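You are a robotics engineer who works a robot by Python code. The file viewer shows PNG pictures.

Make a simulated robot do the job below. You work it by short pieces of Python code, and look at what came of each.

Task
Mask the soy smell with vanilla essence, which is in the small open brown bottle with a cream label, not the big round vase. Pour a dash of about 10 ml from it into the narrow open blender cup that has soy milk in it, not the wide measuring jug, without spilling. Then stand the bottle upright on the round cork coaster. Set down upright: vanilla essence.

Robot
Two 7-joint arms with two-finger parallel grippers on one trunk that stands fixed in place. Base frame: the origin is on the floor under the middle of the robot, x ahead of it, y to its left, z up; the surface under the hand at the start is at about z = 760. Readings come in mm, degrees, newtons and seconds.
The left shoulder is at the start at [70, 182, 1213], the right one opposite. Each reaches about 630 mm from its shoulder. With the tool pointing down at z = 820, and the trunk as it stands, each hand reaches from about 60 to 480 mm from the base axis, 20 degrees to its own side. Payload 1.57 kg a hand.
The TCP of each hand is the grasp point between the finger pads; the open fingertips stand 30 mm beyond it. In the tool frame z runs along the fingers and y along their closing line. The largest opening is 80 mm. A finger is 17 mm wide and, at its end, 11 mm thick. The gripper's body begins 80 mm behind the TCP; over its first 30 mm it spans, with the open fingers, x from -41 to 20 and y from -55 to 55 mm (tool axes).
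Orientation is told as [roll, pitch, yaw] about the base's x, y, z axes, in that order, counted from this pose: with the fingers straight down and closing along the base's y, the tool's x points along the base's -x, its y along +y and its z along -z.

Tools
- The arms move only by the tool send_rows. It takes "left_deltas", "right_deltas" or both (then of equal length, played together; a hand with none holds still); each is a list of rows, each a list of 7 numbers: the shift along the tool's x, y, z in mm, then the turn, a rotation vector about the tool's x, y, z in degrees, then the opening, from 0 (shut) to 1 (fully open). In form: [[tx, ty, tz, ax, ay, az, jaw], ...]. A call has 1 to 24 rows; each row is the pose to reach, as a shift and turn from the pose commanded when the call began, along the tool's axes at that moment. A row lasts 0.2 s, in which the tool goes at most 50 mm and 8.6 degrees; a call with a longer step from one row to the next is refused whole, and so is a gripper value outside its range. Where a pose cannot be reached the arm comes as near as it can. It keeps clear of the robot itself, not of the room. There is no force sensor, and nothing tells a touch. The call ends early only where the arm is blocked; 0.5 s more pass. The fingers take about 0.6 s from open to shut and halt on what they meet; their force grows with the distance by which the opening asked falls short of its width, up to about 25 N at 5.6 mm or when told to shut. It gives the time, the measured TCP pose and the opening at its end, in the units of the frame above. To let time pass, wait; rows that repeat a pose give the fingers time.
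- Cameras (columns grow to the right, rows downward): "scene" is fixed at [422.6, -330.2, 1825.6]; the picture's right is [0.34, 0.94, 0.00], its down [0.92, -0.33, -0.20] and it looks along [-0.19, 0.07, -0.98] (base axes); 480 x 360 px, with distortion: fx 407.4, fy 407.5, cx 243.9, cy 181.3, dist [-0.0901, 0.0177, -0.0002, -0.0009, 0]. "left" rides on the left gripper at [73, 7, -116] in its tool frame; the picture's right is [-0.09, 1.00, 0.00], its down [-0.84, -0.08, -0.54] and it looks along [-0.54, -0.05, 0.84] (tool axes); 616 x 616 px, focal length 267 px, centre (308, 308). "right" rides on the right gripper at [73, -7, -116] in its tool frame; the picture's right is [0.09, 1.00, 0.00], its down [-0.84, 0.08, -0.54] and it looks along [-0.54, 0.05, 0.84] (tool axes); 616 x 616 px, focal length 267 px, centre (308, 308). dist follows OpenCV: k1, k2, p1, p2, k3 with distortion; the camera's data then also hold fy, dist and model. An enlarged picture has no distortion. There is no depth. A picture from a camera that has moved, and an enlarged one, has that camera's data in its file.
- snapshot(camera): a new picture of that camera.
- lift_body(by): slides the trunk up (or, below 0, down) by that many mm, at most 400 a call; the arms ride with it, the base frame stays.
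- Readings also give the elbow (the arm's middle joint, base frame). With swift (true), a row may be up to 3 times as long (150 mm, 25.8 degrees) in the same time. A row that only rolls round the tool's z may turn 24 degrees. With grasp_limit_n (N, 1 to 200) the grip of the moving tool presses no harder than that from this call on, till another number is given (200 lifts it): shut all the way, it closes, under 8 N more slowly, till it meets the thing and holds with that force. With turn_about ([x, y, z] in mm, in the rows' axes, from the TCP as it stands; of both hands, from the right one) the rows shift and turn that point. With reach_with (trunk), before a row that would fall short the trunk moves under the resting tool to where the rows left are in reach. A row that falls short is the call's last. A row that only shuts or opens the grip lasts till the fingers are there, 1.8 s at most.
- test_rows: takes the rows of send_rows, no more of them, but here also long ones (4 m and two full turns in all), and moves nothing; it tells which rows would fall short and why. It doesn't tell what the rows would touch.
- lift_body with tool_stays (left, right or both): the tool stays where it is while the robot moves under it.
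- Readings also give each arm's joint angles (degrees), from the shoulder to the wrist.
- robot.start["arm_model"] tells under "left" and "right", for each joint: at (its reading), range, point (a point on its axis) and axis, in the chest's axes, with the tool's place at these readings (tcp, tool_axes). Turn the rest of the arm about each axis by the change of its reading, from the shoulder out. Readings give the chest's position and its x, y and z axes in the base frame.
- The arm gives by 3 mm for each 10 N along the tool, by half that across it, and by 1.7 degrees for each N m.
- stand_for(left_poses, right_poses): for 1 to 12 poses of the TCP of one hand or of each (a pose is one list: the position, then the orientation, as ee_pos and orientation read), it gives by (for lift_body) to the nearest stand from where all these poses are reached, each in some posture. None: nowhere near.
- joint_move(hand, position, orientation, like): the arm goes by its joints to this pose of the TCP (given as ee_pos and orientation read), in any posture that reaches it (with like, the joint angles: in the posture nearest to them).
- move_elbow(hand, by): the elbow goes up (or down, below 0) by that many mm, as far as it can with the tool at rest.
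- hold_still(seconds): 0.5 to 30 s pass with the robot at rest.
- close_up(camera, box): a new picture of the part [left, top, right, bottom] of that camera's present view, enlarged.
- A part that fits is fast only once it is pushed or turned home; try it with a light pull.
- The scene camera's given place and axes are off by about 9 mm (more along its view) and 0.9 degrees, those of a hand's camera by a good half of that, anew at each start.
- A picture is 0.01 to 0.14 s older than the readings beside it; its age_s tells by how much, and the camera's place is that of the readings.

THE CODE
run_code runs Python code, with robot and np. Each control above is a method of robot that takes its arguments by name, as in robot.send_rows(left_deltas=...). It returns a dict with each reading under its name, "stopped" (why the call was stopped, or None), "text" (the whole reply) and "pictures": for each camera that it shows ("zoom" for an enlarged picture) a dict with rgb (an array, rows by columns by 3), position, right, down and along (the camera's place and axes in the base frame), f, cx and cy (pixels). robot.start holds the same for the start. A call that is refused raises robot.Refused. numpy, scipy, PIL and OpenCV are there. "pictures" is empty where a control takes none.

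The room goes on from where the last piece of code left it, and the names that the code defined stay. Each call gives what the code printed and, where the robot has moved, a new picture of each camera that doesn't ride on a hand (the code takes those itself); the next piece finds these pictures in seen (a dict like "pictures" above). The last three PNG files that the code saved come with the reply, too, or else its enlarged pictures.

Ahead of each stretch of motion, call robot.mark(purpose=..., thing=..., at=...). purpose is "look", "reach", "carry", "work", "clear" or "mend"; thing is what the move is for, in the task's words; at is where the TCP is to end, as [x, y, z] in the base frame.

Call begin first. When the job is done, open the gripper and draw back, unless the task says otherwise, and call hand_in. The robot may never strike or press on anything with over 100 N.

Request:
begin()

```text
The code runs in /workdir/runs/start0.
clock: 0.0
left_ee_pos: [328.1, -41.4, 1243.3]
left_orientation: [0.0, 0.0, 0.2]
left_finger_gap: 79.9
left_joint angles: [134.7, -15.6, -93.5, 34.4, 129.5, -115.1, 58.1]
left_elbow: [218.0, 100.0, 1356.5]
right_ee_pos: [314.3, -350.3, 1229.7]
right_orientation: [0.1, 0.1, 0.0]
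right_finger_gap: 80.0
right_joint angles: [125.4, -5.9, 77.1, 69.6, 59.8, 115.2, 105.3]
right_elbow: [246.2, -182.3, 1343.4]
trunk travel left (down, up): [-850.0, 90.0]
chest position: [3.7, -2.5, 1213.3]
chest axes: [[1.0, 0.0, -0.0026], [0.0, 1.0, 0.0016], [0.0026, -0.0016, 1.0]]
at 0 s; pictures: scene
```

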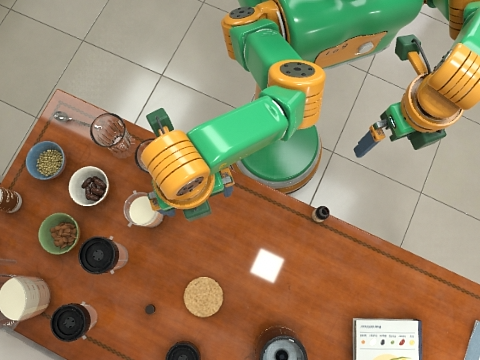

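```python
from PIL import Image
import json
print(robot.start.keys())
print(robot.start['text'])
print(robot.start['arm_model'])
def save(p,name,scale=1):
    im=Image.fromarray(np.asarray(p['rgb']).astype(np.uint8))
    if scale!=1: im=im.resize((int(im.width*scale),int(im.height*scale)),Image.LANCZOS)
    im.save(name)
s=robot.snapshot(camera='scene'); S0=s['pictures']['scene']; save(S0,'scene.png',2.5)
print({k:v for k,v in S0.items() if k!='rgb'})
l=robot.snapshot(camera='left'); L0=l['pictures']['left']; save(L0,'left.png',1.5)
r=robot.snapshot(camera='right'); R0=r['pictures']['right']; save(R0,'right.png',1.5)
print({k:v for k,v in L0.items() if k!='rgb'})
print({k:v for k,v in R0.items() if k!='rgb'})
```

```text
dict_keys(['stopped', 'text', 'clock', 'left_ee_pos', 'left_orientation', 'left_finger_gap', 'left_joint angles', 'left_elbow', 'right_ee_pos', 'right_orientation', 'right_finger_gap', 'right_joint angles', 'right_elbow', 'trunk travel left (down, up)', 'chest position', 'chest axes', 'pictures', 'arm_model'])
clock: 0.0
left_ee_pos: [328.1, -41.4, 1243.3]
left_orientation: [0.0, 0.0, 0.2]
left_finger_gap: 79.9
left_joint angles: [134.7, -15.6, -93.5, 34.4, 129.5, -115.1, 58.1]
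left_elbow: [218.0, 100.0, 1356.5]
right_ee_pos: [314.3, -350.3, 1229.7]
right_orientation: [0.1, 0.1, 0.0]
right_finger_gap: 80.0
right_joint angles: [125.4, -5.9, 77.1, 69.6, 59.8, 115.2, 105.3]
right_elbow: [246.2, -182.3, 1343.4]
trunk travel left (down, up): [-850.0, 90.0]
chest position: [3.7, -2.5, 1213.3]
chest axes: [[1.0, 0.0, -0.0026], [0.0, 1.0, 0.0016], [0.0026, -0.0016, 1.0]]
{'left': {'at': [134.73, -15.61, -93.47, 34.44, 129.46, -115.08, 58.05], 'range': [[-66.0, 170.0], [-23.0, 147.0], [-147.0, 147.0], [2.0, 144.0], [-164.0, 164.0], [-115.0, 115.0], [-172.0, 172.0]], 'point': [[66.9, 131.7, -0.2], [66.9, 183.9, -0.3], [111.6, 166.4, 44.2], [212.7, 103.9, 143.0], [255.0, 68.9, 183.6], [320.7, -36.0, 242.6], [320.9, -36.3, 187.6]], 'axis': [[0.0, -1.0, 0.0016], [-0.7056, 0.0011, 0.7087], [-0.6825, 0.2681, -0.6799], [0.7158, 0.0572, -0.696], [-0.4793, 0.765, -0.4301], [-0.847, -0.5316, -0.0017], [-0.0051, 0.005, 1.0]], 'slides': [False, False, False, False, False, False, False], 'tcp': [321.7, -37.0, 32.6], 'tool_axes': [[-1.0, -0.003, -0.0051], [-0.003, 1.0, -0.005], [0.0051, -0.005, -1.0]]}, 'right': {'at': [125.39, -5.93, 77.12, 69.58, 59.82, 115.16, 105.34], 'range': [[-66.0, 170.0], [-23.0, 147.0], [-147.0, 147.0], [2.0, 144.0], [-164.0, 164.0], [-115.0, 115.0], [-172.0, 172.0]], 'point': [[66.9, -127.9, 0.2], [66.9, -180.1, 0.3], [119.9, -173.3, 38.1], [242.6, -179.1, 131.9], [275.3, -225.5, 169.7], [307.9, -345.1, 228.4], [308.1, -345.2, 173.4]], 'axis': [[0.0, -1.0, 0.0016], [0.5812, -0.0013, -0.8137], [0.8094, 0.1042, 0.578], [0.5854, -0.2229, -0.7795], [0.2378, -0.872, 0.4279], [0.9643, 0.2647, 0.0035], [0.0041, -0.002, -1.0]], 'slides': [False, False, False, False, False, False, False], 'tcp': [308.8, -345.5, 18.4], 'tool_axes': [[-1.0, -0.0002,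 -0.0041], [-0.0001, 1.0, -0.002], [0.0041, -0.002, -1.0]]}}
{'position': array([ 422.6, -330.2, 1825.6]), 'right': array([0.3359, 0.9419, 0.    ]), 'down': array([ 0.9229, -0.3291, -0.1996]), 'along': array([-0.188 ,  0.067 , -0.9799]), 'f': 407.4, 'cx': 243.9, 'cy': 181.3, 'fy': 407.5, 'dist': array([-0.0901,  0.0177, -0.0002, -0.0009,  0.    ]), 'model': 'radial', 'age_s': 0.08}
{'position': array([ 255.7,  -33.6, 1359. ]), 'right': array([ 0.0902,  0.9959, -0.0017]), 'down': array([ 0.8374, -0.075 ,  0.5413]), 'along': array([ 0.5389, -0.0503, -0.8408]), 'f': 266.7, 'cx': 308.0, 'cy': 308.0, 'age_s': 0.031}
{'position': array([ 240.4, -358.8, 1344.5]), 'right': array([-9.180e-02,  9.957e-01,  5.000e-04]), 'down': array([0.8373, 0.077 , 0.5412]), 'along': array([ 0.5389,  0.0502, -0.8409]), 'f': 266.7, 'cx': 308.0, 'cy': 308.0, 'age_s': 0.045}
at 0 s; pictures: scene.png, left.png, right.png
```

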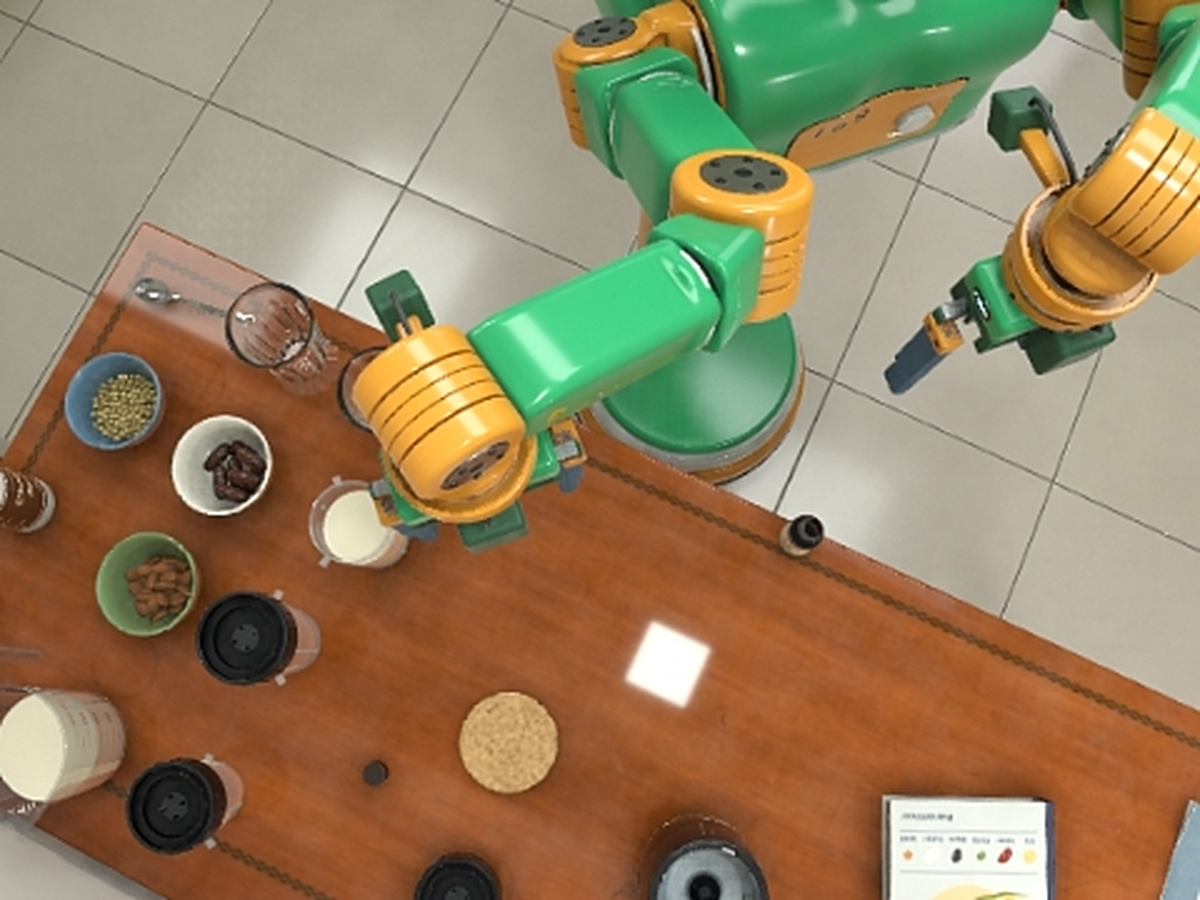

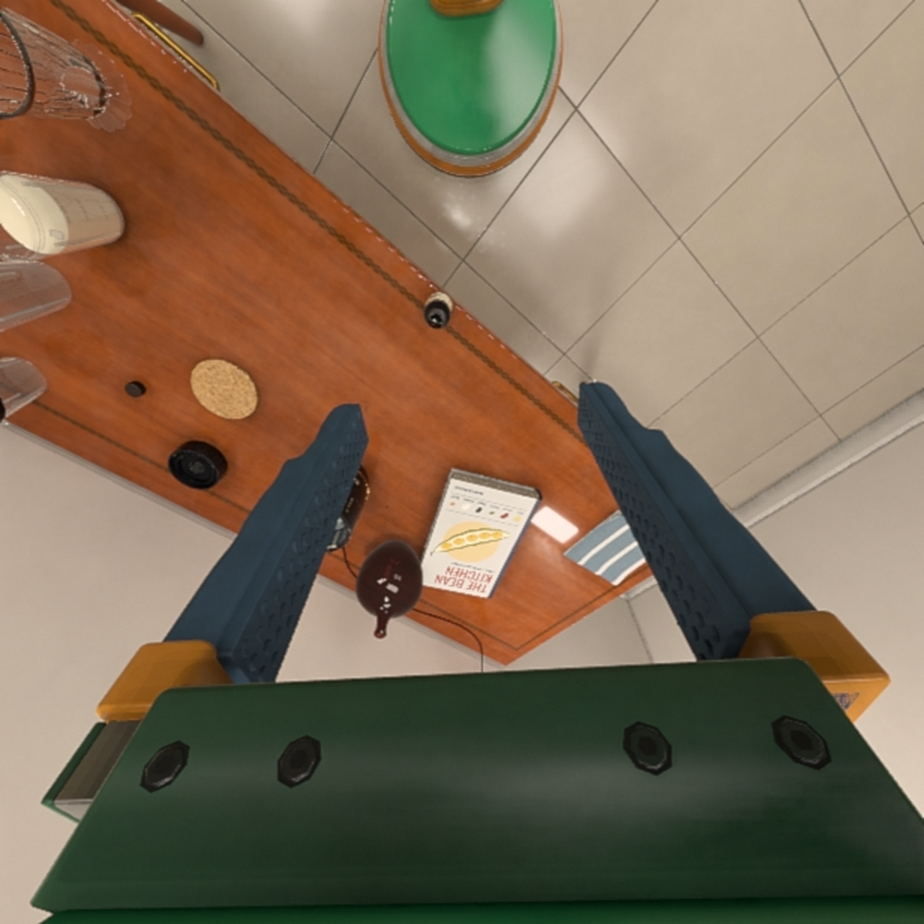

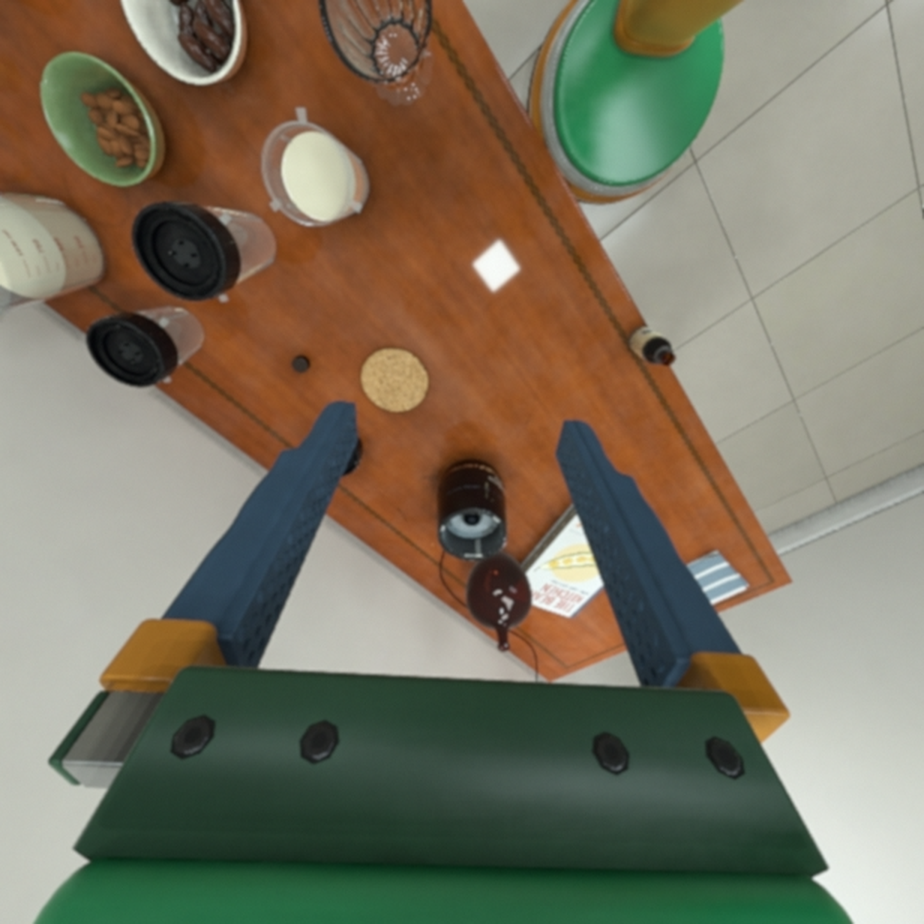

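```python
def zoom(cam,box,name=None):
    z=robot.close_up(camera=cam,box=box); p=z['pictures']['zoom']
    if name: save(p,name)
    return p
Zs=zoom('scene',[291,184,351,244],'zs.png')
Zl=zoom('left',[262,177,322,237],'zl.png')
Zr=zoom('right',[405,200,465,260],'zr.png')
for p in (Zs,Zl,Zr): print(p['rgb'].shape,{k:v for k,v in p.items() if k!='rgb'})
```

```text
(358, 480, 3) {'position': array([ 422.6, -330.2, 1825.6]), 'right': array([0.3359, 0.9419, 0.    ]), 'down': array([ 0.9229, -0.3291, -0.1996]), 'along': array([-0.188 ,  0.067 , -0.9799]), 'f': 2410.7, 'cx': -219.4, 'cy': -15.9, 'age_s': 0.08}
(616, 616, 3) {'position': array([ 255.7,  -33.6, 1359. ]), 'right': array([ 0.0902,  0.9959, -0.0017]), 'down': array([ 0.8374, -0.075 ,  0.5413]), 'along': array([ 0.5389, -0.0503, -0.8408]), 'f': 2738.3, 'cx': 472.3, 'cy': 1344.9, 'age_s': 0.031}
(616, 616, 3) {'position': array([ 240.4, -358.8, 1344.5]), 'right': array([-9.180e-02,  9.957e-01,  5.000e-04]), 'down': array([0.8373, 0.077 , 0.5412]), 'along': array([ 0.5389,  0.0502, -0.8409]), 'f': 2738.3, 'cx': -995.9, 'cy': 1108.8, 'age_s': 0.045}
at 0 s; pictures: zs.png, zl.png, zr.png
```

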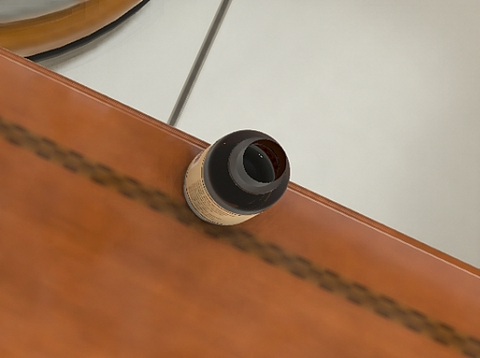

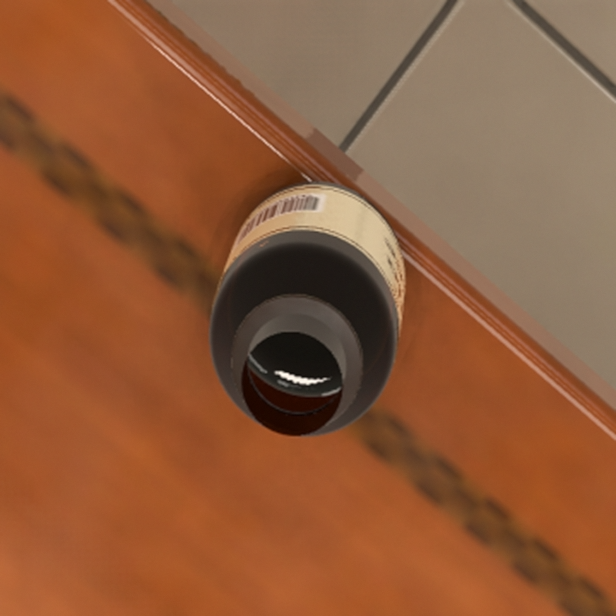

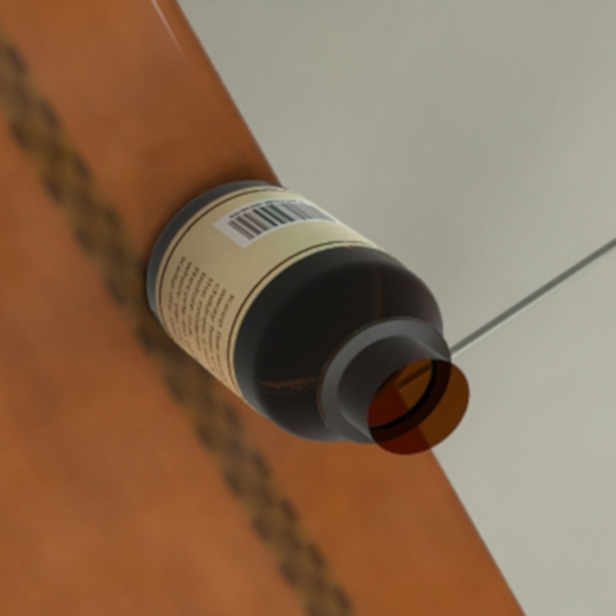

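```python
def ray(p,u,v):
    f=p['f']; fy=p.get('fy',f)
    x=(u-p['cx'])/f; y=(v-p['cy'])/fy
    if 'dist' in p and p['dist'] is not None:
        import cv2
        K=np.array([[f,0,p['cx']],[0,fy,p['cy']],[0,0,1]])
        x,y=cv2.undistortPoints(np.array([[[u,v]]],float),K,np.array(p['dist']))[0,0]
    d=np.array(p['right'])*x+np.array(p['down'])*y+np.array(p['along'])
    return np.array(p['position'],float),d/np.linalg.norm(d)
def tri(obs):
    A=np.zeros((3,3));b=np.zeros(3);rs=[]
    for p,u,v in obs:
        o,d=ray(p,u,v);M=np.eye(3)-np.outer(d,d);A+=M;b+=M@o;rs.append((o,M))
    X=np.linalg.solve(A,b)
    return X,[round(float(np.linalg.norm(M@(X-o))),1) for o,M in rs]
def onz(p,u,v,z):
    o,d=ray(p,u,v);return o+d*(z-o[2])/d[2]
def proj(p,X):
    X=np.atleast_2d(X)-np.array(p['position'])
    x=X@p['right']/(X@p['along']);y=X@p['down']/(X@p['along'])
    if 'dist' in p:
        k1,k2,p1,p2,k3=p['dist'];r2=x*x+y*y;rad=1+k1*r2+k2*r2*r2
        x,y=x*rad+2*p1*x*y+p2*(r2+2*x*x),y*rad+p1*(r2+2*y*y)+2*p2*x*y
    return np.stack([p['cx']+p['f']*x,p['cy']+p.get('fy',p['f'])*y],1)
print(tri([(Zs,265,160),(Zl,291,384),(Zr,419,406)]))
print(tri([(Zl,291,384),(Zr,419,406)]))
print('coaster',tri([(S0,509/2.5,742/2.5),(L0,224/1.5,389/1.5),(R0,395/1.5,380/1.5)]))
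print('coaster',tri([(L0,224/1.5,389/1.5),(R0,395/1.5,380/1.5)]))
Cs=zoom('scene',[110,175,180,245],'cs.png')
Cl=zoom('left',[0,90,100,190],'cl.png')
Cr=zoom('right',[160,65,260,165],'cr.png')
```

```text
(array([375.00424559, -87.60929987, 846.16775003]), [14.4, 9.2, 7.4])
(array([379.09819395, -79.07408533, 841.36113886]), [3.2, 3.2])
coaster (array([ 472.19066743, -446.42279676,  751.00944964]), [10.7, 4.4, 8.3])
coaster (array([ 473.87316365, -440.40954668,  753.92212527]), [3.7, 3.7])
at 0 s; pictures: cs.png, cl.png, cr.png
```

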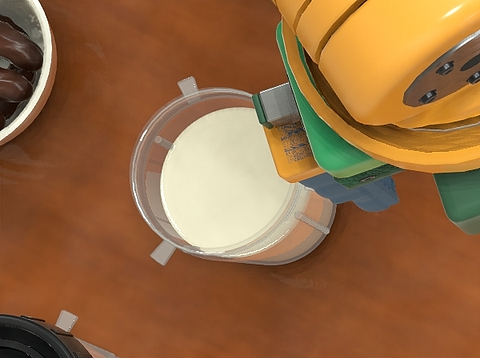

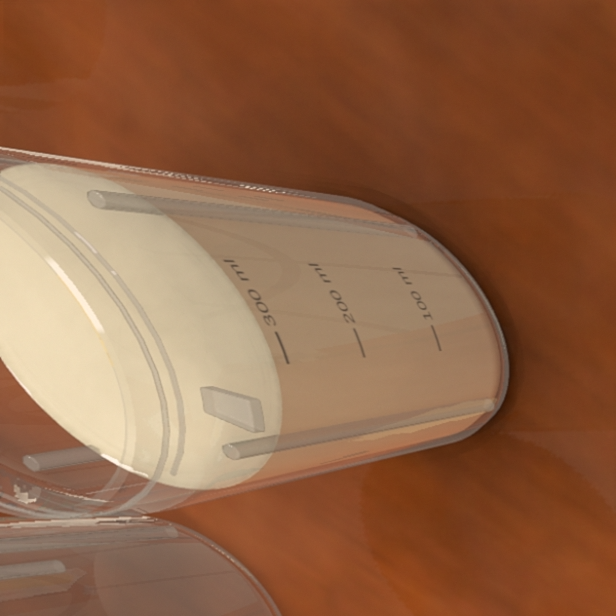

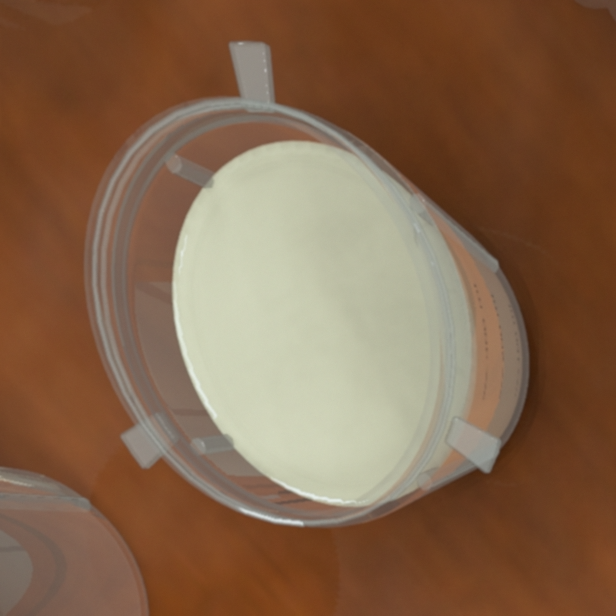

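```python
A1=zoom('scene',[0,80,200,230],'a1.png')
A2=zoom('scene',[0,210,200,360],'a2.png')
A3=zoom('left',[0,0,200,200],'a3.png')
```

```text
at 0 s; pictures: a1.png, a2.png, a3.png
```

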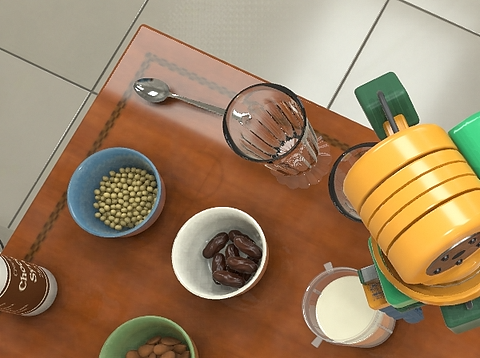

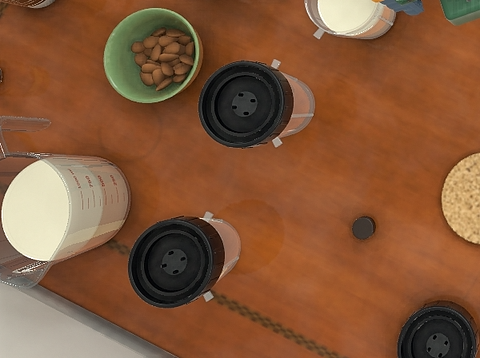

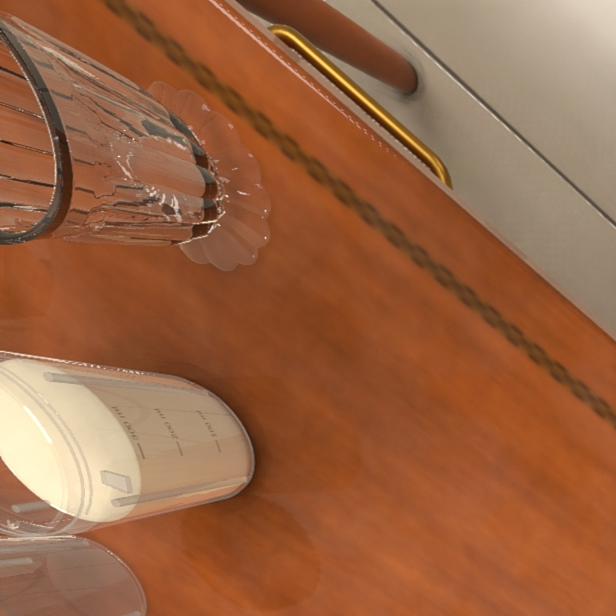

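```python
B1=zoom('scene',[135,260,235,335],'b1.png')
B2=zoom('left',[75,215,185,325],'b2.png')
B3=zoom('right',[185,195,295,305],'b3.png')
```

```text
at 0 s; pictures: b1.png, b2.png, b3.png
```

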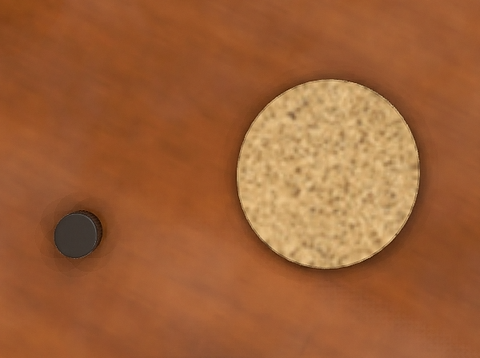

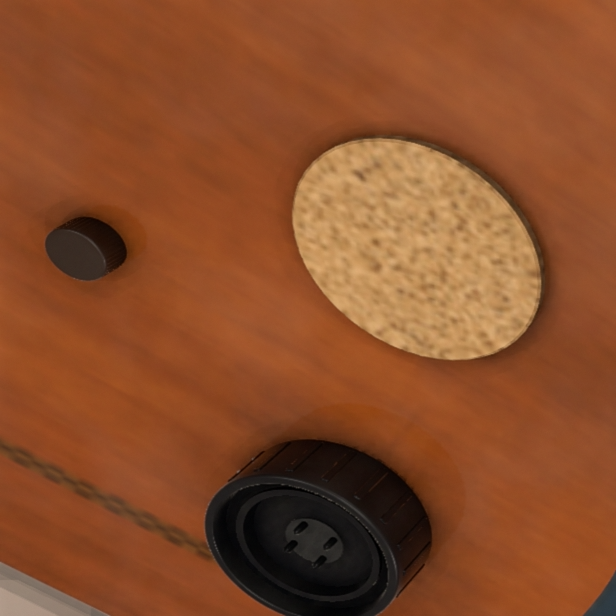

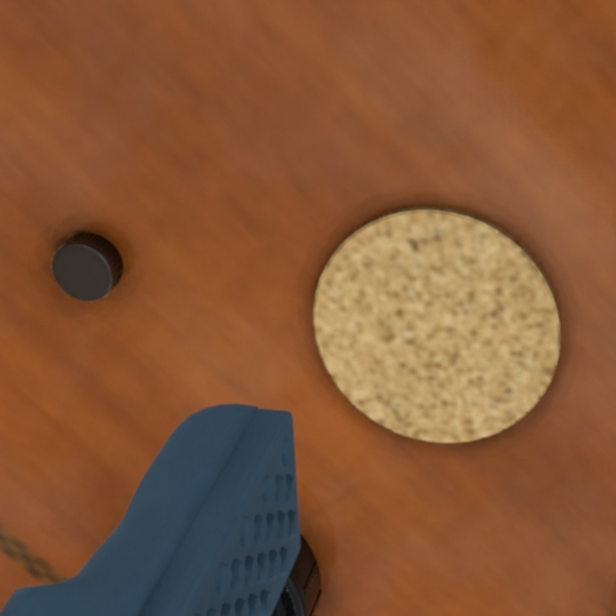

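```python
D1=zoom('scene',[345,300,425,360],'d1.png')
D2=zoom('left',[270,300,430,460],'d2.png')
D3=zoom('right',[330,325,530,465],'d3.png')
print(D3['rgb'].shape)
```

```text
(616, 616, 3)
at 0 s; pictures: d1.png, d2.png, d3.png
```

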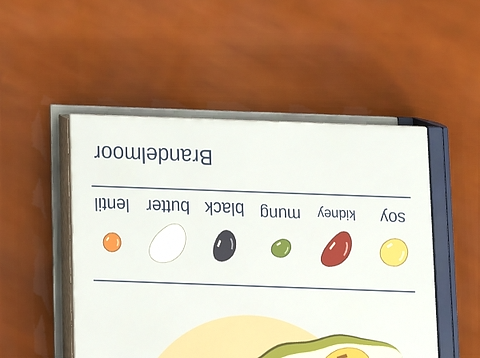

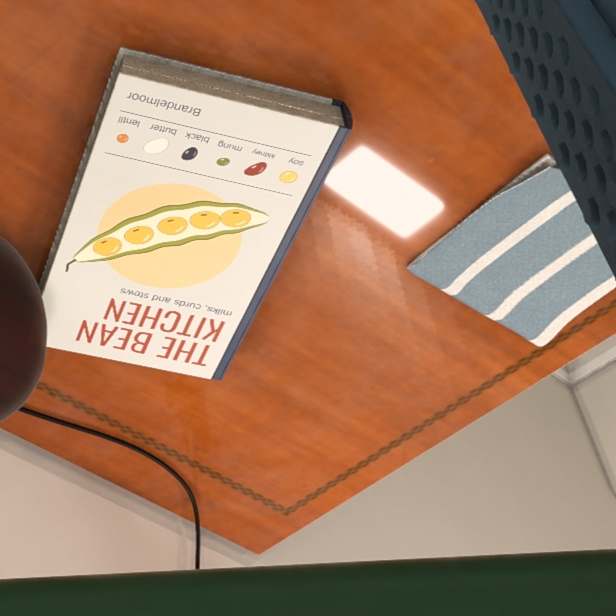

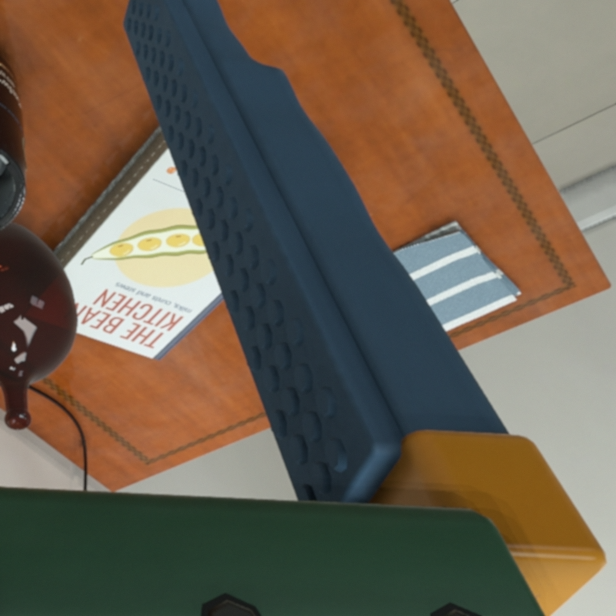

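```python
F1=zoom('right',[190,250,270,330],'f1.png')
F2=zoom('right',[345,260,425,340],'f2.png')
F3=zoom('right',[0,380,616,616],'f3.png')
```

```text
at 0 s; pictures: f1.png, f2.png, f3.png
```

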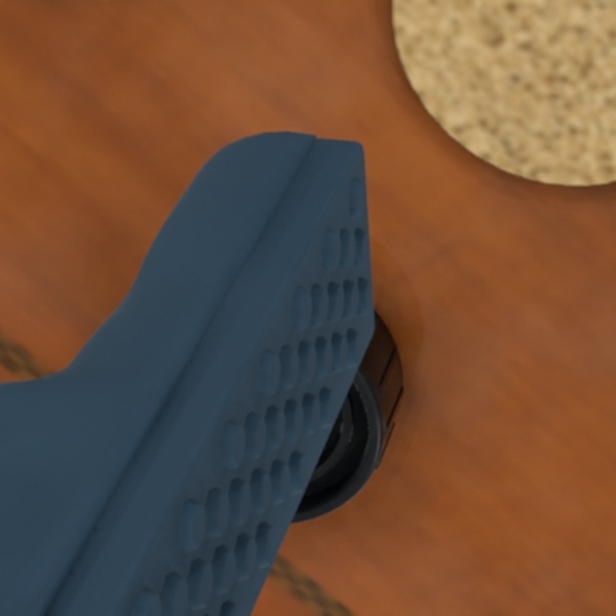

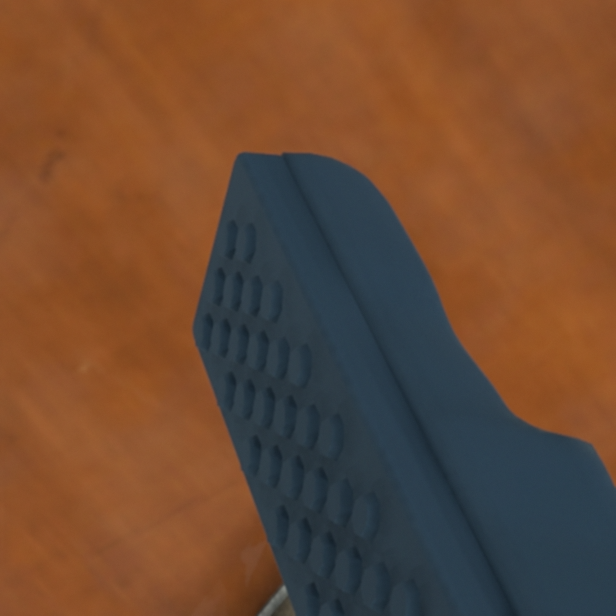

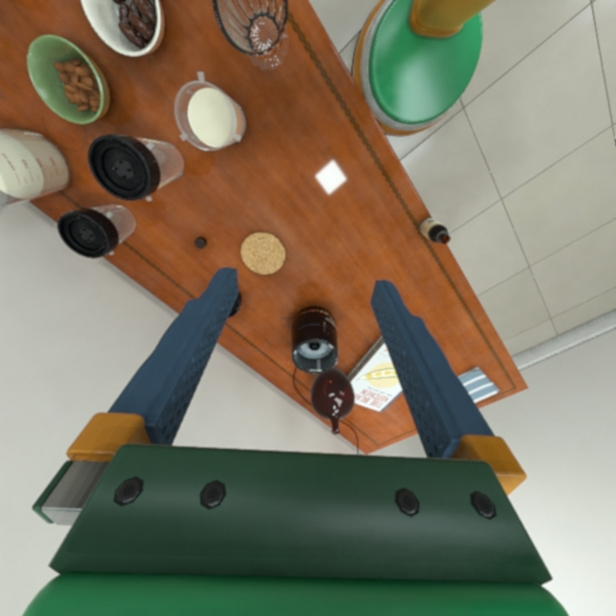

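```python
from scipy.spatial.transform import Rotation as Rot
from scipy.optimize import least_squares
R_home=np.diag([-1.,1,-1])
def ori2R(o): return Rot.from_euler('xyz',o,degrees=True).as_matrix()@R_home
def R2ori(R): return Rot.from_matrix(R@R_home.T).as_euler('xyz',degrees=True)
st=robot.start
TR=(np.array(st['right_ee_pos']),ori2R(st['right_orientation']))
TL=(np.array(st['left_ee_pos']),ori2R(st['left_orientation']))
print('cam in tool R',TR[1].T@(R0['position']-TR[0]), TR[1].T@R0['along'],TR[1].T@R0['right'])
print('cam in tool L',TL[1].T@(L0['position']-TL[0]), TL[1].T@L0['along'])
def corr(p,c):
    # c: shift and rotation in the camera's own axes
    M=np.stack([p['right'],p['down'],p['along']],1)
    U,_,Vt=np.linalg.svd(M);M=U@Vt
    q=dict(p);q['position']=p['position']+M@c[:3];M2=M@Rot.from_rotvec(np.radians(c[3:6])).as_matrix()
    q['right'],q['down'],q['along']=M2.T
    return q
for w in (8.5,):
  for P,uv in (([w,-40,30],(F1,361,143)),([-w,-40,30],(F1,374,322)),([w,40,30],(F2,240,153)),([-w,40,30],(F2,194,330))):
    print(proj(uv[0],TR[0]+TR[1]@np.array(P)),uv[1:])
FL1=zoom('left',[195,255,275,335],'f1.png')
FL2=zoom('left',[355,240,435,320],'f2.png')
```

```text
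cam in tool R [  74.10025114   -8.29984877 -114.68550602] [-0.54036683  0.04873392  0.8400445 ] [0.09180073 0.99569908 0.00139805]
cam in tool L [  72.37233183    8.05267564 -115.7       ] [-0.53872114 -0.05218081  0.8408    ]
[[414.69808375 101.75568805]] (361, 143)
[[422.78928828 298.36026273]] (374, 322)
[[259.9233706  113.56231491]] (240, 153)
[[211.20872281 300.77806559]] (194, 330)
at 0 s; pictures: f1.png, f2.png
```

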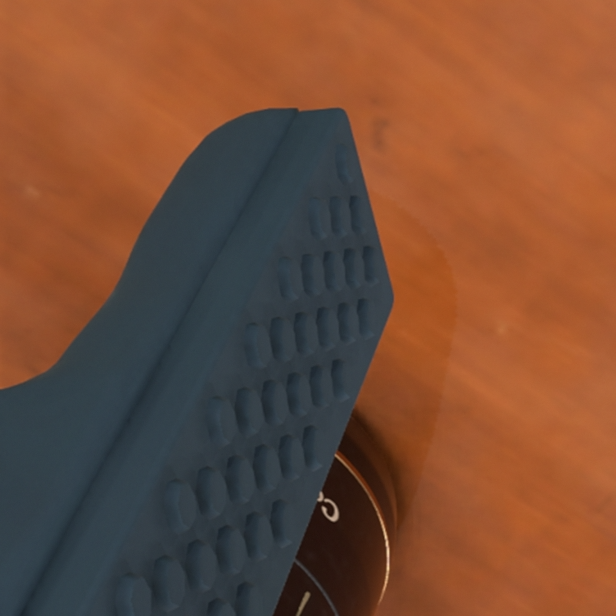

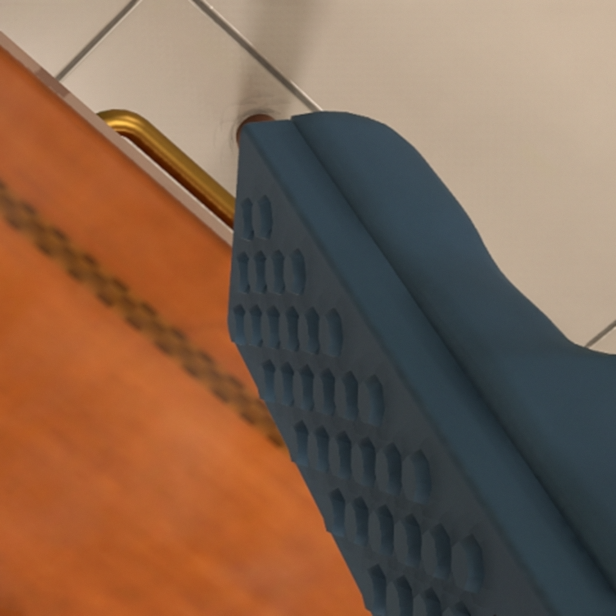

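```python
def ellipse_center(p,mask_fn):
    import cv2
    m=mask_fn(p['rgb'].astype(int)).astype(np.uint8)
    m=cv2.morphologyEx(m,cv2.MORPH_CLOSE,np.ones((9,9),np.uint8))
    cs,_=cv2.findContours(m,cv2.RETR_EXTERNAL,cv2.CHAIN_APPROX_NONE)
    c=max(cs,key=cv2.contourArea)[:,0,:]
    return c
cam_of={}
pts={
 'mouth':[('s',Zs,265,160),('l',Zl,291,384),('r',Zr,419,406)],
 'coast':[('s',B1,328.5,174),('l',B2,417,249),('r',B3,437,326)],
 'spot':[('s',B1,293,115),('l',B2,361,174),('r',B3,414,244)],
 'cap':[('s',B1,76,236),('l',B2,76,254),('r',B3,82,272)],
 'lentil':[('s',D1,112,242),('l',D2,122,138),('r',D3,171,170)],
 'soy':[('s',D1,394,252),('l',D2,288,177)],
 'tcorner':[('l',D2,259,554),('r',D3,113,491)],
 'inlay':[('l',D2,287,512),('r',D3,148,462)],
 'podtip':[('l',D2,67,270),('r',D3,82,263)],
 'tab1':[('s',Cs,187,79),('r',Cr,250,43)],
 'tab2':[('s',Cs,157,260),('r',Cr,133,452)],
 'tab3':[('l',Cl,258,415),('r',Cr,494,457)],
 'rib':[('s',Cs,298,215),('l',Cl,232,451),('r',Cr,424,481)],
}
fing=[('r',F1,361,143,1,-40),('r',F1,374,322,-1,-40),('r',F2,240,153,1,40),('r',F2,194,330,-1,40),
      ('l',FL1,345,110,1,-40),('l',FL1,394,297,-1,-40),('l',FL2,242,123,1,40),('l',FL2,229,325,-1,40)]
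names=list(pts)
X0=np.array([tri([(p,u,v) for c,p,u,v in pts[n]])[0] for n in names])
def res(x):
    C={'s':x[0:6],'l':x[6:12],'r':x[12:18]};w=x[18];zt=x[19];X=x[20:].reshape(-1,3);r=[]
    r+=list(C['s']/np.array([4,4,7,.55,.55,.55]))
    for k in 'lr': r+=list(C[k]/np.array([3,3,3,.35,.35,.35]))
    for n,P in zip(names,X):
        for c,p,u,v in pts[n]:
            q=corr(p,C[c]);d=(proj(q,P)[0]-[u,v])/p['f']/0.001
            r+=list(d)
    for c,p,u,v,sx,y in fing:
        T=TR if c=='r' else TL
        q=corr(p,C[c]);d=(proj(q,T[0]+T[1]@np.array([sx*w,y,zt]))[0]-[u,v])/p['f']/0.006
        r+=list(d)
    r+=[(w-8)/1,(zt-30)/1,(X[names.index('tcorner')][2]-760)/5,(X[names.index('inlay')][2]-760)/5,(X[1][2]-X[2][2])/.5,(X[1][2]-X[names.index('inlay')][2]-4)/2]
    return np.array(r)
sol=least_squares(res,np.r_[np.zeros(18),8,30,X0.ravel()],loss='soft_l1')
np.set_printoptions(precision=2,suppress=True,linewidth=150)
x=sol.x;CC={'s':x[0:6],'l':x[6:12],'r':x[12:18]};print(CC,x[18:20])
for n,P in zip(names,x[20:].reshape(-1,3)):print(n,P)
print(res(x))
```

```text
{'s': array([ 3.27,  1.08, -2.64,  0.  ,  0.94, -0.12]), 'l': array([-3.33,  0.17, 10.43, -0.33, -0.24, -0.03]), 'r': array([ 2.18, -2.87,  3.5 , -0.15,  0.16,  0.17])} [ 7.87 29.17]
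mouth [378.97 -83.3  853.44]
coast [ 472.85 -435.42  763.48]
spot [ 439.03 -444.38  763.59]
cap [ 459.03 -572.28  772.1 ]
lentil [710.35 -99.03 792.51]
soy [756.45  15.45 792.12]
tcorner [1294.38  -20.01  758.84]
inlay [1222.63    9.79  759.16]
podtip [ 835.63 -154.66  791.88]
tab1 [ 183.56 -499.37  883.45]
tab2 [ 259.68 -535.72  883.78]
tab3 [ 253.07 -452.51  879.99]
rib [ 259.85 -471.23  872.17]
[ 0.82  0.27 -0.38  0.01  1.71 -0.22 -1.11  0.06  3.48 -0.93 -0.69 -0.08  0.73 -0.96  1.17 -0.43  0.45  0.5   0.85  0.19 -0.24 -0.48 -0.1   0.25
 -0.35 -1.78  0.01  0.12 -0.04  0.55 -0.19  0.64  0.28 -0.07 -0.02 -0.34 -0.03  0.14 -0.07  0.02  0.11 -0.07  0.19 -0.26  0.05  0.23 -0.23 -0.14
 -0.21  0.01  0.14  0.07 -0.08 -0.13  0.07  0.17 -0.22  0.29  0.26 -0.19  0.   -0.1  -0.01  0.1  -0.31 -0.16  0.08  0.06  0.15  0.06 -0.05 -0.03
  0.01  0.24  0.04 -0.22  0.2   0.44 -0.06 -0.11  0.02 -0.02  0.29 -0.16  0.1   0.33 -0.21 -0.15 -0.14 -0.24  0.48 -0.14  0.39 -0.08 -0.39  0.27
 -0.41  0.02 -0.13 -0.83 -0.23 -0.17 -0.21  0.16]
at 0 s; pictures: none, as the robot has not moved
```

```python
from PIL import ImageDraw
def circ(c,r,z,n=90):
    t=np.linspace(0,2*np.pi,n);return np.stack([c[0]+r*np.cos(t),c[1]+r*np.sin(t),np.full(n,z)],1)
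def overlay(p,curves,name,scale=1.5):
    im=Image.fromarray(p['rgb'].astype(np.uint8));im=im.resize((int(im.width*scale),int(im.height*scale)),Image.LANCZOS);d=ImageDraw.Draw(im)
    cols=['cyan','lime','yellow','magenta','red','white','blue','orange']
    for i,cv in enumerate(curves):
        uv=proj(p,cv)*scale
        for a in uv: d.ellipse([a[0]-.8,a[1]-.8,a[0]+.8,a[1]+.8],fill=cols[i%8])
    im.save(name)
def fitcirc(obs,c0,r0,z0,fix=None):
    def f(x):
        c=x[:2] if fix is None else fix
        out=[]
        for p,uvs in obs:
            for u,v in uvs:
                P=onz(p,u,v,x[3]);out.append(np.linalg.norm(P[:2]-c)-x[2])
        return out
    s=least_squares(f,[c0[0],c0[1],r0,z0]);return s.x,np.round(s.fun,1)
cZs,cZl,cZr=corr(Zs,CC['s']),corr(Zl,CC['l']),corr(Zr,CC['r'])
bc=[379,-83.3]
print('mouth',fitcirc([(cZr,[(368,420),(420,358),(469,395),(415,454)]),(cZl,[(242,385),(292,332),(342,385),(292,436)])],bc,10,853))
print('bottom',fitcirc([(cZr,[(146,275),(160,235),(200,195),(250,180),(150,305)]),(cZl,[(270,189),(315,180),(370,202)])],bc,18,760,fix=np.array(bc)))
print('label top',fitcirc([(cZr,[(237,360),(250,305),(290,265),(350,246),(241,395)]),(cZl,[(240,255),(310,229),(375,262),(397,310)])],bc,18,810))
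cCs,cCl,cCr=corr(Cs,CC['s']),corr(Cl,CC['l']),corr(Cr,CC['r'])
print('rim',fitcirc([(cCr,[(85,270),(115,160),(215,97),(130,420),(230,510),(310,527),(455,350),(420,215)]),(cCs,[(130,175),(150,118),(215,87),(165,243),(220,261)])],[230,-495],45,885))
print('milk',fitcirc([(cCr,[(173,290),(200,195),(300,141),(215,420),(340,503),(472,340)]),(cCs,[(160,185),(180,135),(230,107),(205,249)]),(cCl,[(281,400),(250,300),(150,200),(220,488)])],[230,-495],38,850))
print('coaster',fitcirc([(corr(B3,CC['r']),[(314,320),(425,209),(560,335),(450,443)]),(corr(B1,CC['s']),[(237,174),(328,79),(420,174),(328,268)])],[473,-435],50,763))
```

```text
mouth (array([379.24, -83.1 ,   8.95, 852.89]), array([-0.2,  0.4, -0. ,  0. , -0.1, -0.2, -0.1,  0.2]))
bottom (array([  379.  , 11012.53,    17.65,   763.87]), array([-0.1,  0.1,  0.2,  0.1, -0.4,  0.6, -0.1, -0.3]))
label top (array([379.07, -82.9 ,  17.7 , 812.09]), array([-0.6,  0.2,  0.1, -0. ,  0.4, -0.1, -0. ,  0.1, -0.1]))
rim (array([ 232.15, -496.86,   39.54,  894.04]), array([ 0.6, -0.1, -0.8,  0.8, -0.2, -0.9,  0. ,  0.7, -0.4,  0.5, -0.3, -0.8,  0.9]))
milk (array([ 231.5 , -496.64,   35.6 ,  854.74]), array([ 0.3, -0.2, -0.2,  0.3,  0.2, -0.9,  0.2, -0.1,  0.4, -1.2, -0.3,  0.8,  0. ,  0.8]))
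coaster (array([ 473.86, -435.02,   49.66,  765.62]), array([-0.3,  0.1, -0. ,  0.2,  0.2, -0.1, -0.1, -0. ]))
at 0 s; pictures: none, as the robot has not moved
```

```python
bc=np.array([379.1,-83.0])
def gam(p,name,g=0.5,scale=1.5):
    a=(np.clip(p['rgb']/255.,0,1)**g*255).astype(np.uint8)
    Image.fromarray(a).resize((int(a.shape[1]*scale),int(a.shape[0]*scale)),Image.LANCZOS).save(name)
gam(Zr,'g1.png',.5);gam(Zl,'g2.png',.5)
overlay(cZr,[circ(bc,17.7,z,50) for z in (762,812,822)]+[circ(bc,12,836,50),circ(bc,9,853,50)],'o1.png')
cR0,cL0,cS0=corr(R0,CC['r']),corr(L0,CC['l']),corr(S0,CC['s'])
print('glass1 base',onz(cR0,402/1.5,72/1.5,762))
print('glass1 rim',fitcirc([(cR0,[(321/1.5,5/1.5),(340/1.5,60/1.5),(390/1.5,82/1.5),(432/1.5,15/1.5)]),(corr(A3,CC['l']),[(0,20),(55,100),(70,180),(40,232),(0,243)]),(corr(A1,CC['s']),[(329,185),(340,155),(372,142),(345,215)])],[120,-440],40,900))
print('glass2 rim',onz(corr(A1,CC['s']),265,122,915))
print('lid1',tri([(cS0,245/2.5,637/2.5),(cR0,183/1.5,250/1.5)]))
print('lid2',tri([(cS0,173/2.5,806/2.5),(cR0,127/1.5,348/1.5)]))
print('lid3',tri([(cS0,455/2.5,895/2.5),(cL0,197/1.5,467/1.5)]))
print('blender',tri([(cS0,703/2.5,887/2.5),(cR0,472/1.5,520/1.5)]))
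print('vase top',tri([(cL0,380/1.5,633/1.5),(cR0,503/1.5,645/1.5)]))
print('edge',onz(cS0,143/2.5,222/2.5,760),onz(cS0,1200/2.5,707/2.5,760))
```

```text
glass1 base [ 129.66 -427.66  762.  ]
glass1 rim (array([ 118.98, -431.86,   43.37,  889.85]), array([-0.7,  1. , -0.2, -0.6, -0.9,  1.1,  0.2, -0.8,  0.8, -0.3,  0.9,  0.1, -0.7]))
glass2 rim [  30.9  -511.48  915.  ]
lid1 (array([ 301.99, -615.72,  908.02]), [1.2, 1.2])
lid2 (array([ 421.71, -738.04,  863.09]), [2.0, 2.0])
lid3 (array([ 596.64, -528.96,  783.46]), [2.5, 2.5])
blender (array([ 650.01, -301.7 ,  867.05]), [0.2, 0.2])
vase top (array([ 847.89, -231.1 ,  947.91]), [0.6, 0.6])
edge [-204.47 -648.4   760.  ] [696.14 262.55 760.  ]
at 0 s; pictures: g1.png, g2.png, o1.png
```

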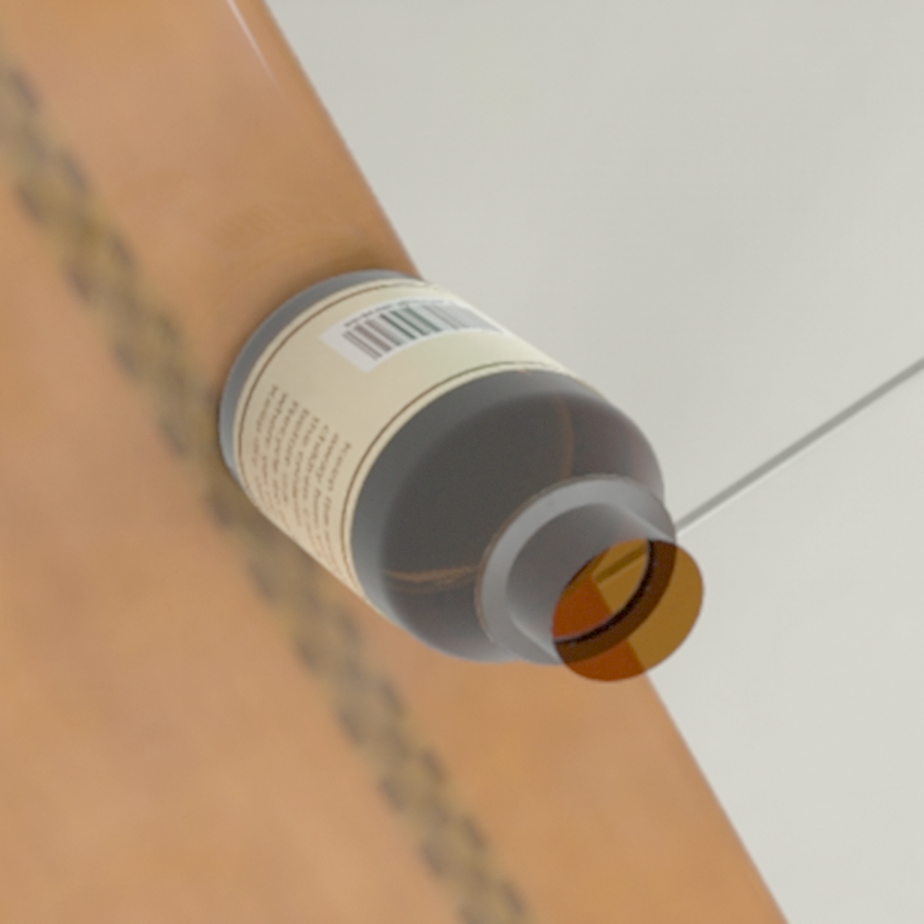

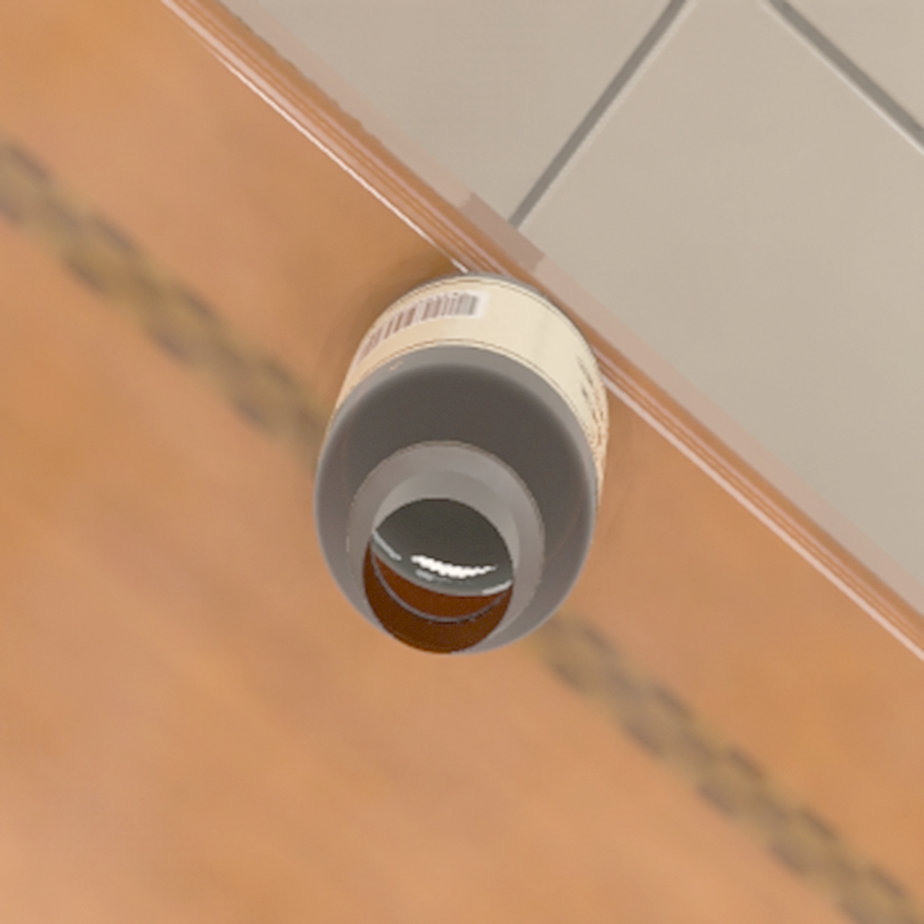

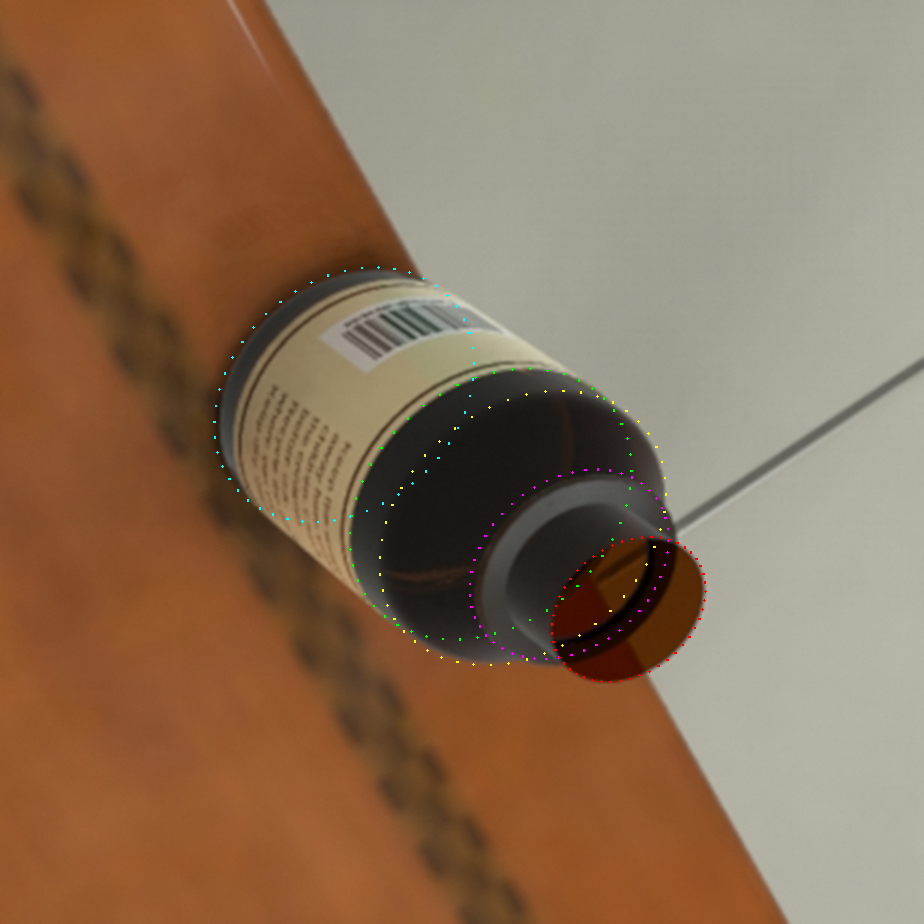

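```python
print('level',fitcirc([(cZr,[(565/1.5,405/1.5),(571/1.5,450/1.5),(400/1.5,577/1.5),(460/1.5,578/1.5)]),(cZl,[(440/1.5,595/1.5),(500/1.5,593/1.5),(385/1.5,567/1.5)])],bc,16,800,fix=bc))
G1=zoom('scene',[340,20,480,165],'g1.png')
G2=zoom('scene',[125,100,265,230],'g2.png')
AM=st['arm_model']['right']
q0=np.array(AM['at']);RNG=np.array(AM['range']);PT=np.array(AM['point']);AX=np.array(AM['axis']);AX=AX/np.linalg.norm(AX,axis=1)[:,None]
TA=np.array(AM['tool_axes']).T;U,_,Vt=np.linalg.svd(TA);TA=U@Vt
CH=np.array(st['chest position']);CA=np.array(st['chest axes']).T
def fk(q,dz=0,full=False):
    R=np.eye(3);t=np.zeros(3);P=[]
    for i in range(7):
        P.append(R@PT[i]+t)
        Ri=Rot.from_rotvec(AX[i]*np.radians(q[i]-q0[i])).as_matrix()
        t=t+R@(PT[i]-Ri@PT[i]);R=R@Ri
    p=CA@(R@np.array(AM['tcp'])+t)+CH+[0,0,dz];Rt=CA@R@TA
    if full: return p,Rt,np.array(P)@CA.T+CH+[0,0,dz]
    return p,Rt
print(fk(q0,full=True))
def ik(p,R,qi,dz=0,w=0.02):
    def f(q):
        a,b=fk(q,dz)
        return np.r_[a-p,np.degrees(Rot.from_matrix(b@R.T).as_rotvec())*3,w*(q-qi)]
    s=least_squares(f,np.clip(qi,RNG[:,0]+1.01,RNG[:,1]-1.01),bounds=(RNG[:,0]+1,RNG[:,1]-1))
    return s.x,np.linalg.norm(s.fun[:6])
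def Rz(a):return Rot.from_euler('z',a,degrees=True).as_matrix()
def Rside(psi,al): return ori2R([0,-(90-al),psi])
print(Rside(0,28))
```

```text
level (array([   379.1 , -45437.51,     16.8 ,    794.85]), array([ 0.1,  0.6, -1.8, -0.2,  0.6,  0.3,  0.5]))
(array([ 312.55, -348.03, 1230.34]), array([[-1., -0.,  0.],
       [-0.,  1., -0.],
       [-0., -0., -1.]]), array([[  70.6 , -130.4 , 1213.12],
       [  70.6 , -182.6 , 1213.14],
       [ 123.7 , -175.86, 1250.81],
       [ 246.64, -181.81, 1344.28],
       [ 279.44, -228.27, 1381.92],
       [ 312.19, -347.97, 1440.35],
       [ 312.25, -347.98, 1385.35]]))
[[-0.47  0.    0.88]
 [ 0.    1.    0.  ]
 [-0.88  0.   -0.47]]
at 0 s; pictures: g1.png, g2.png
```

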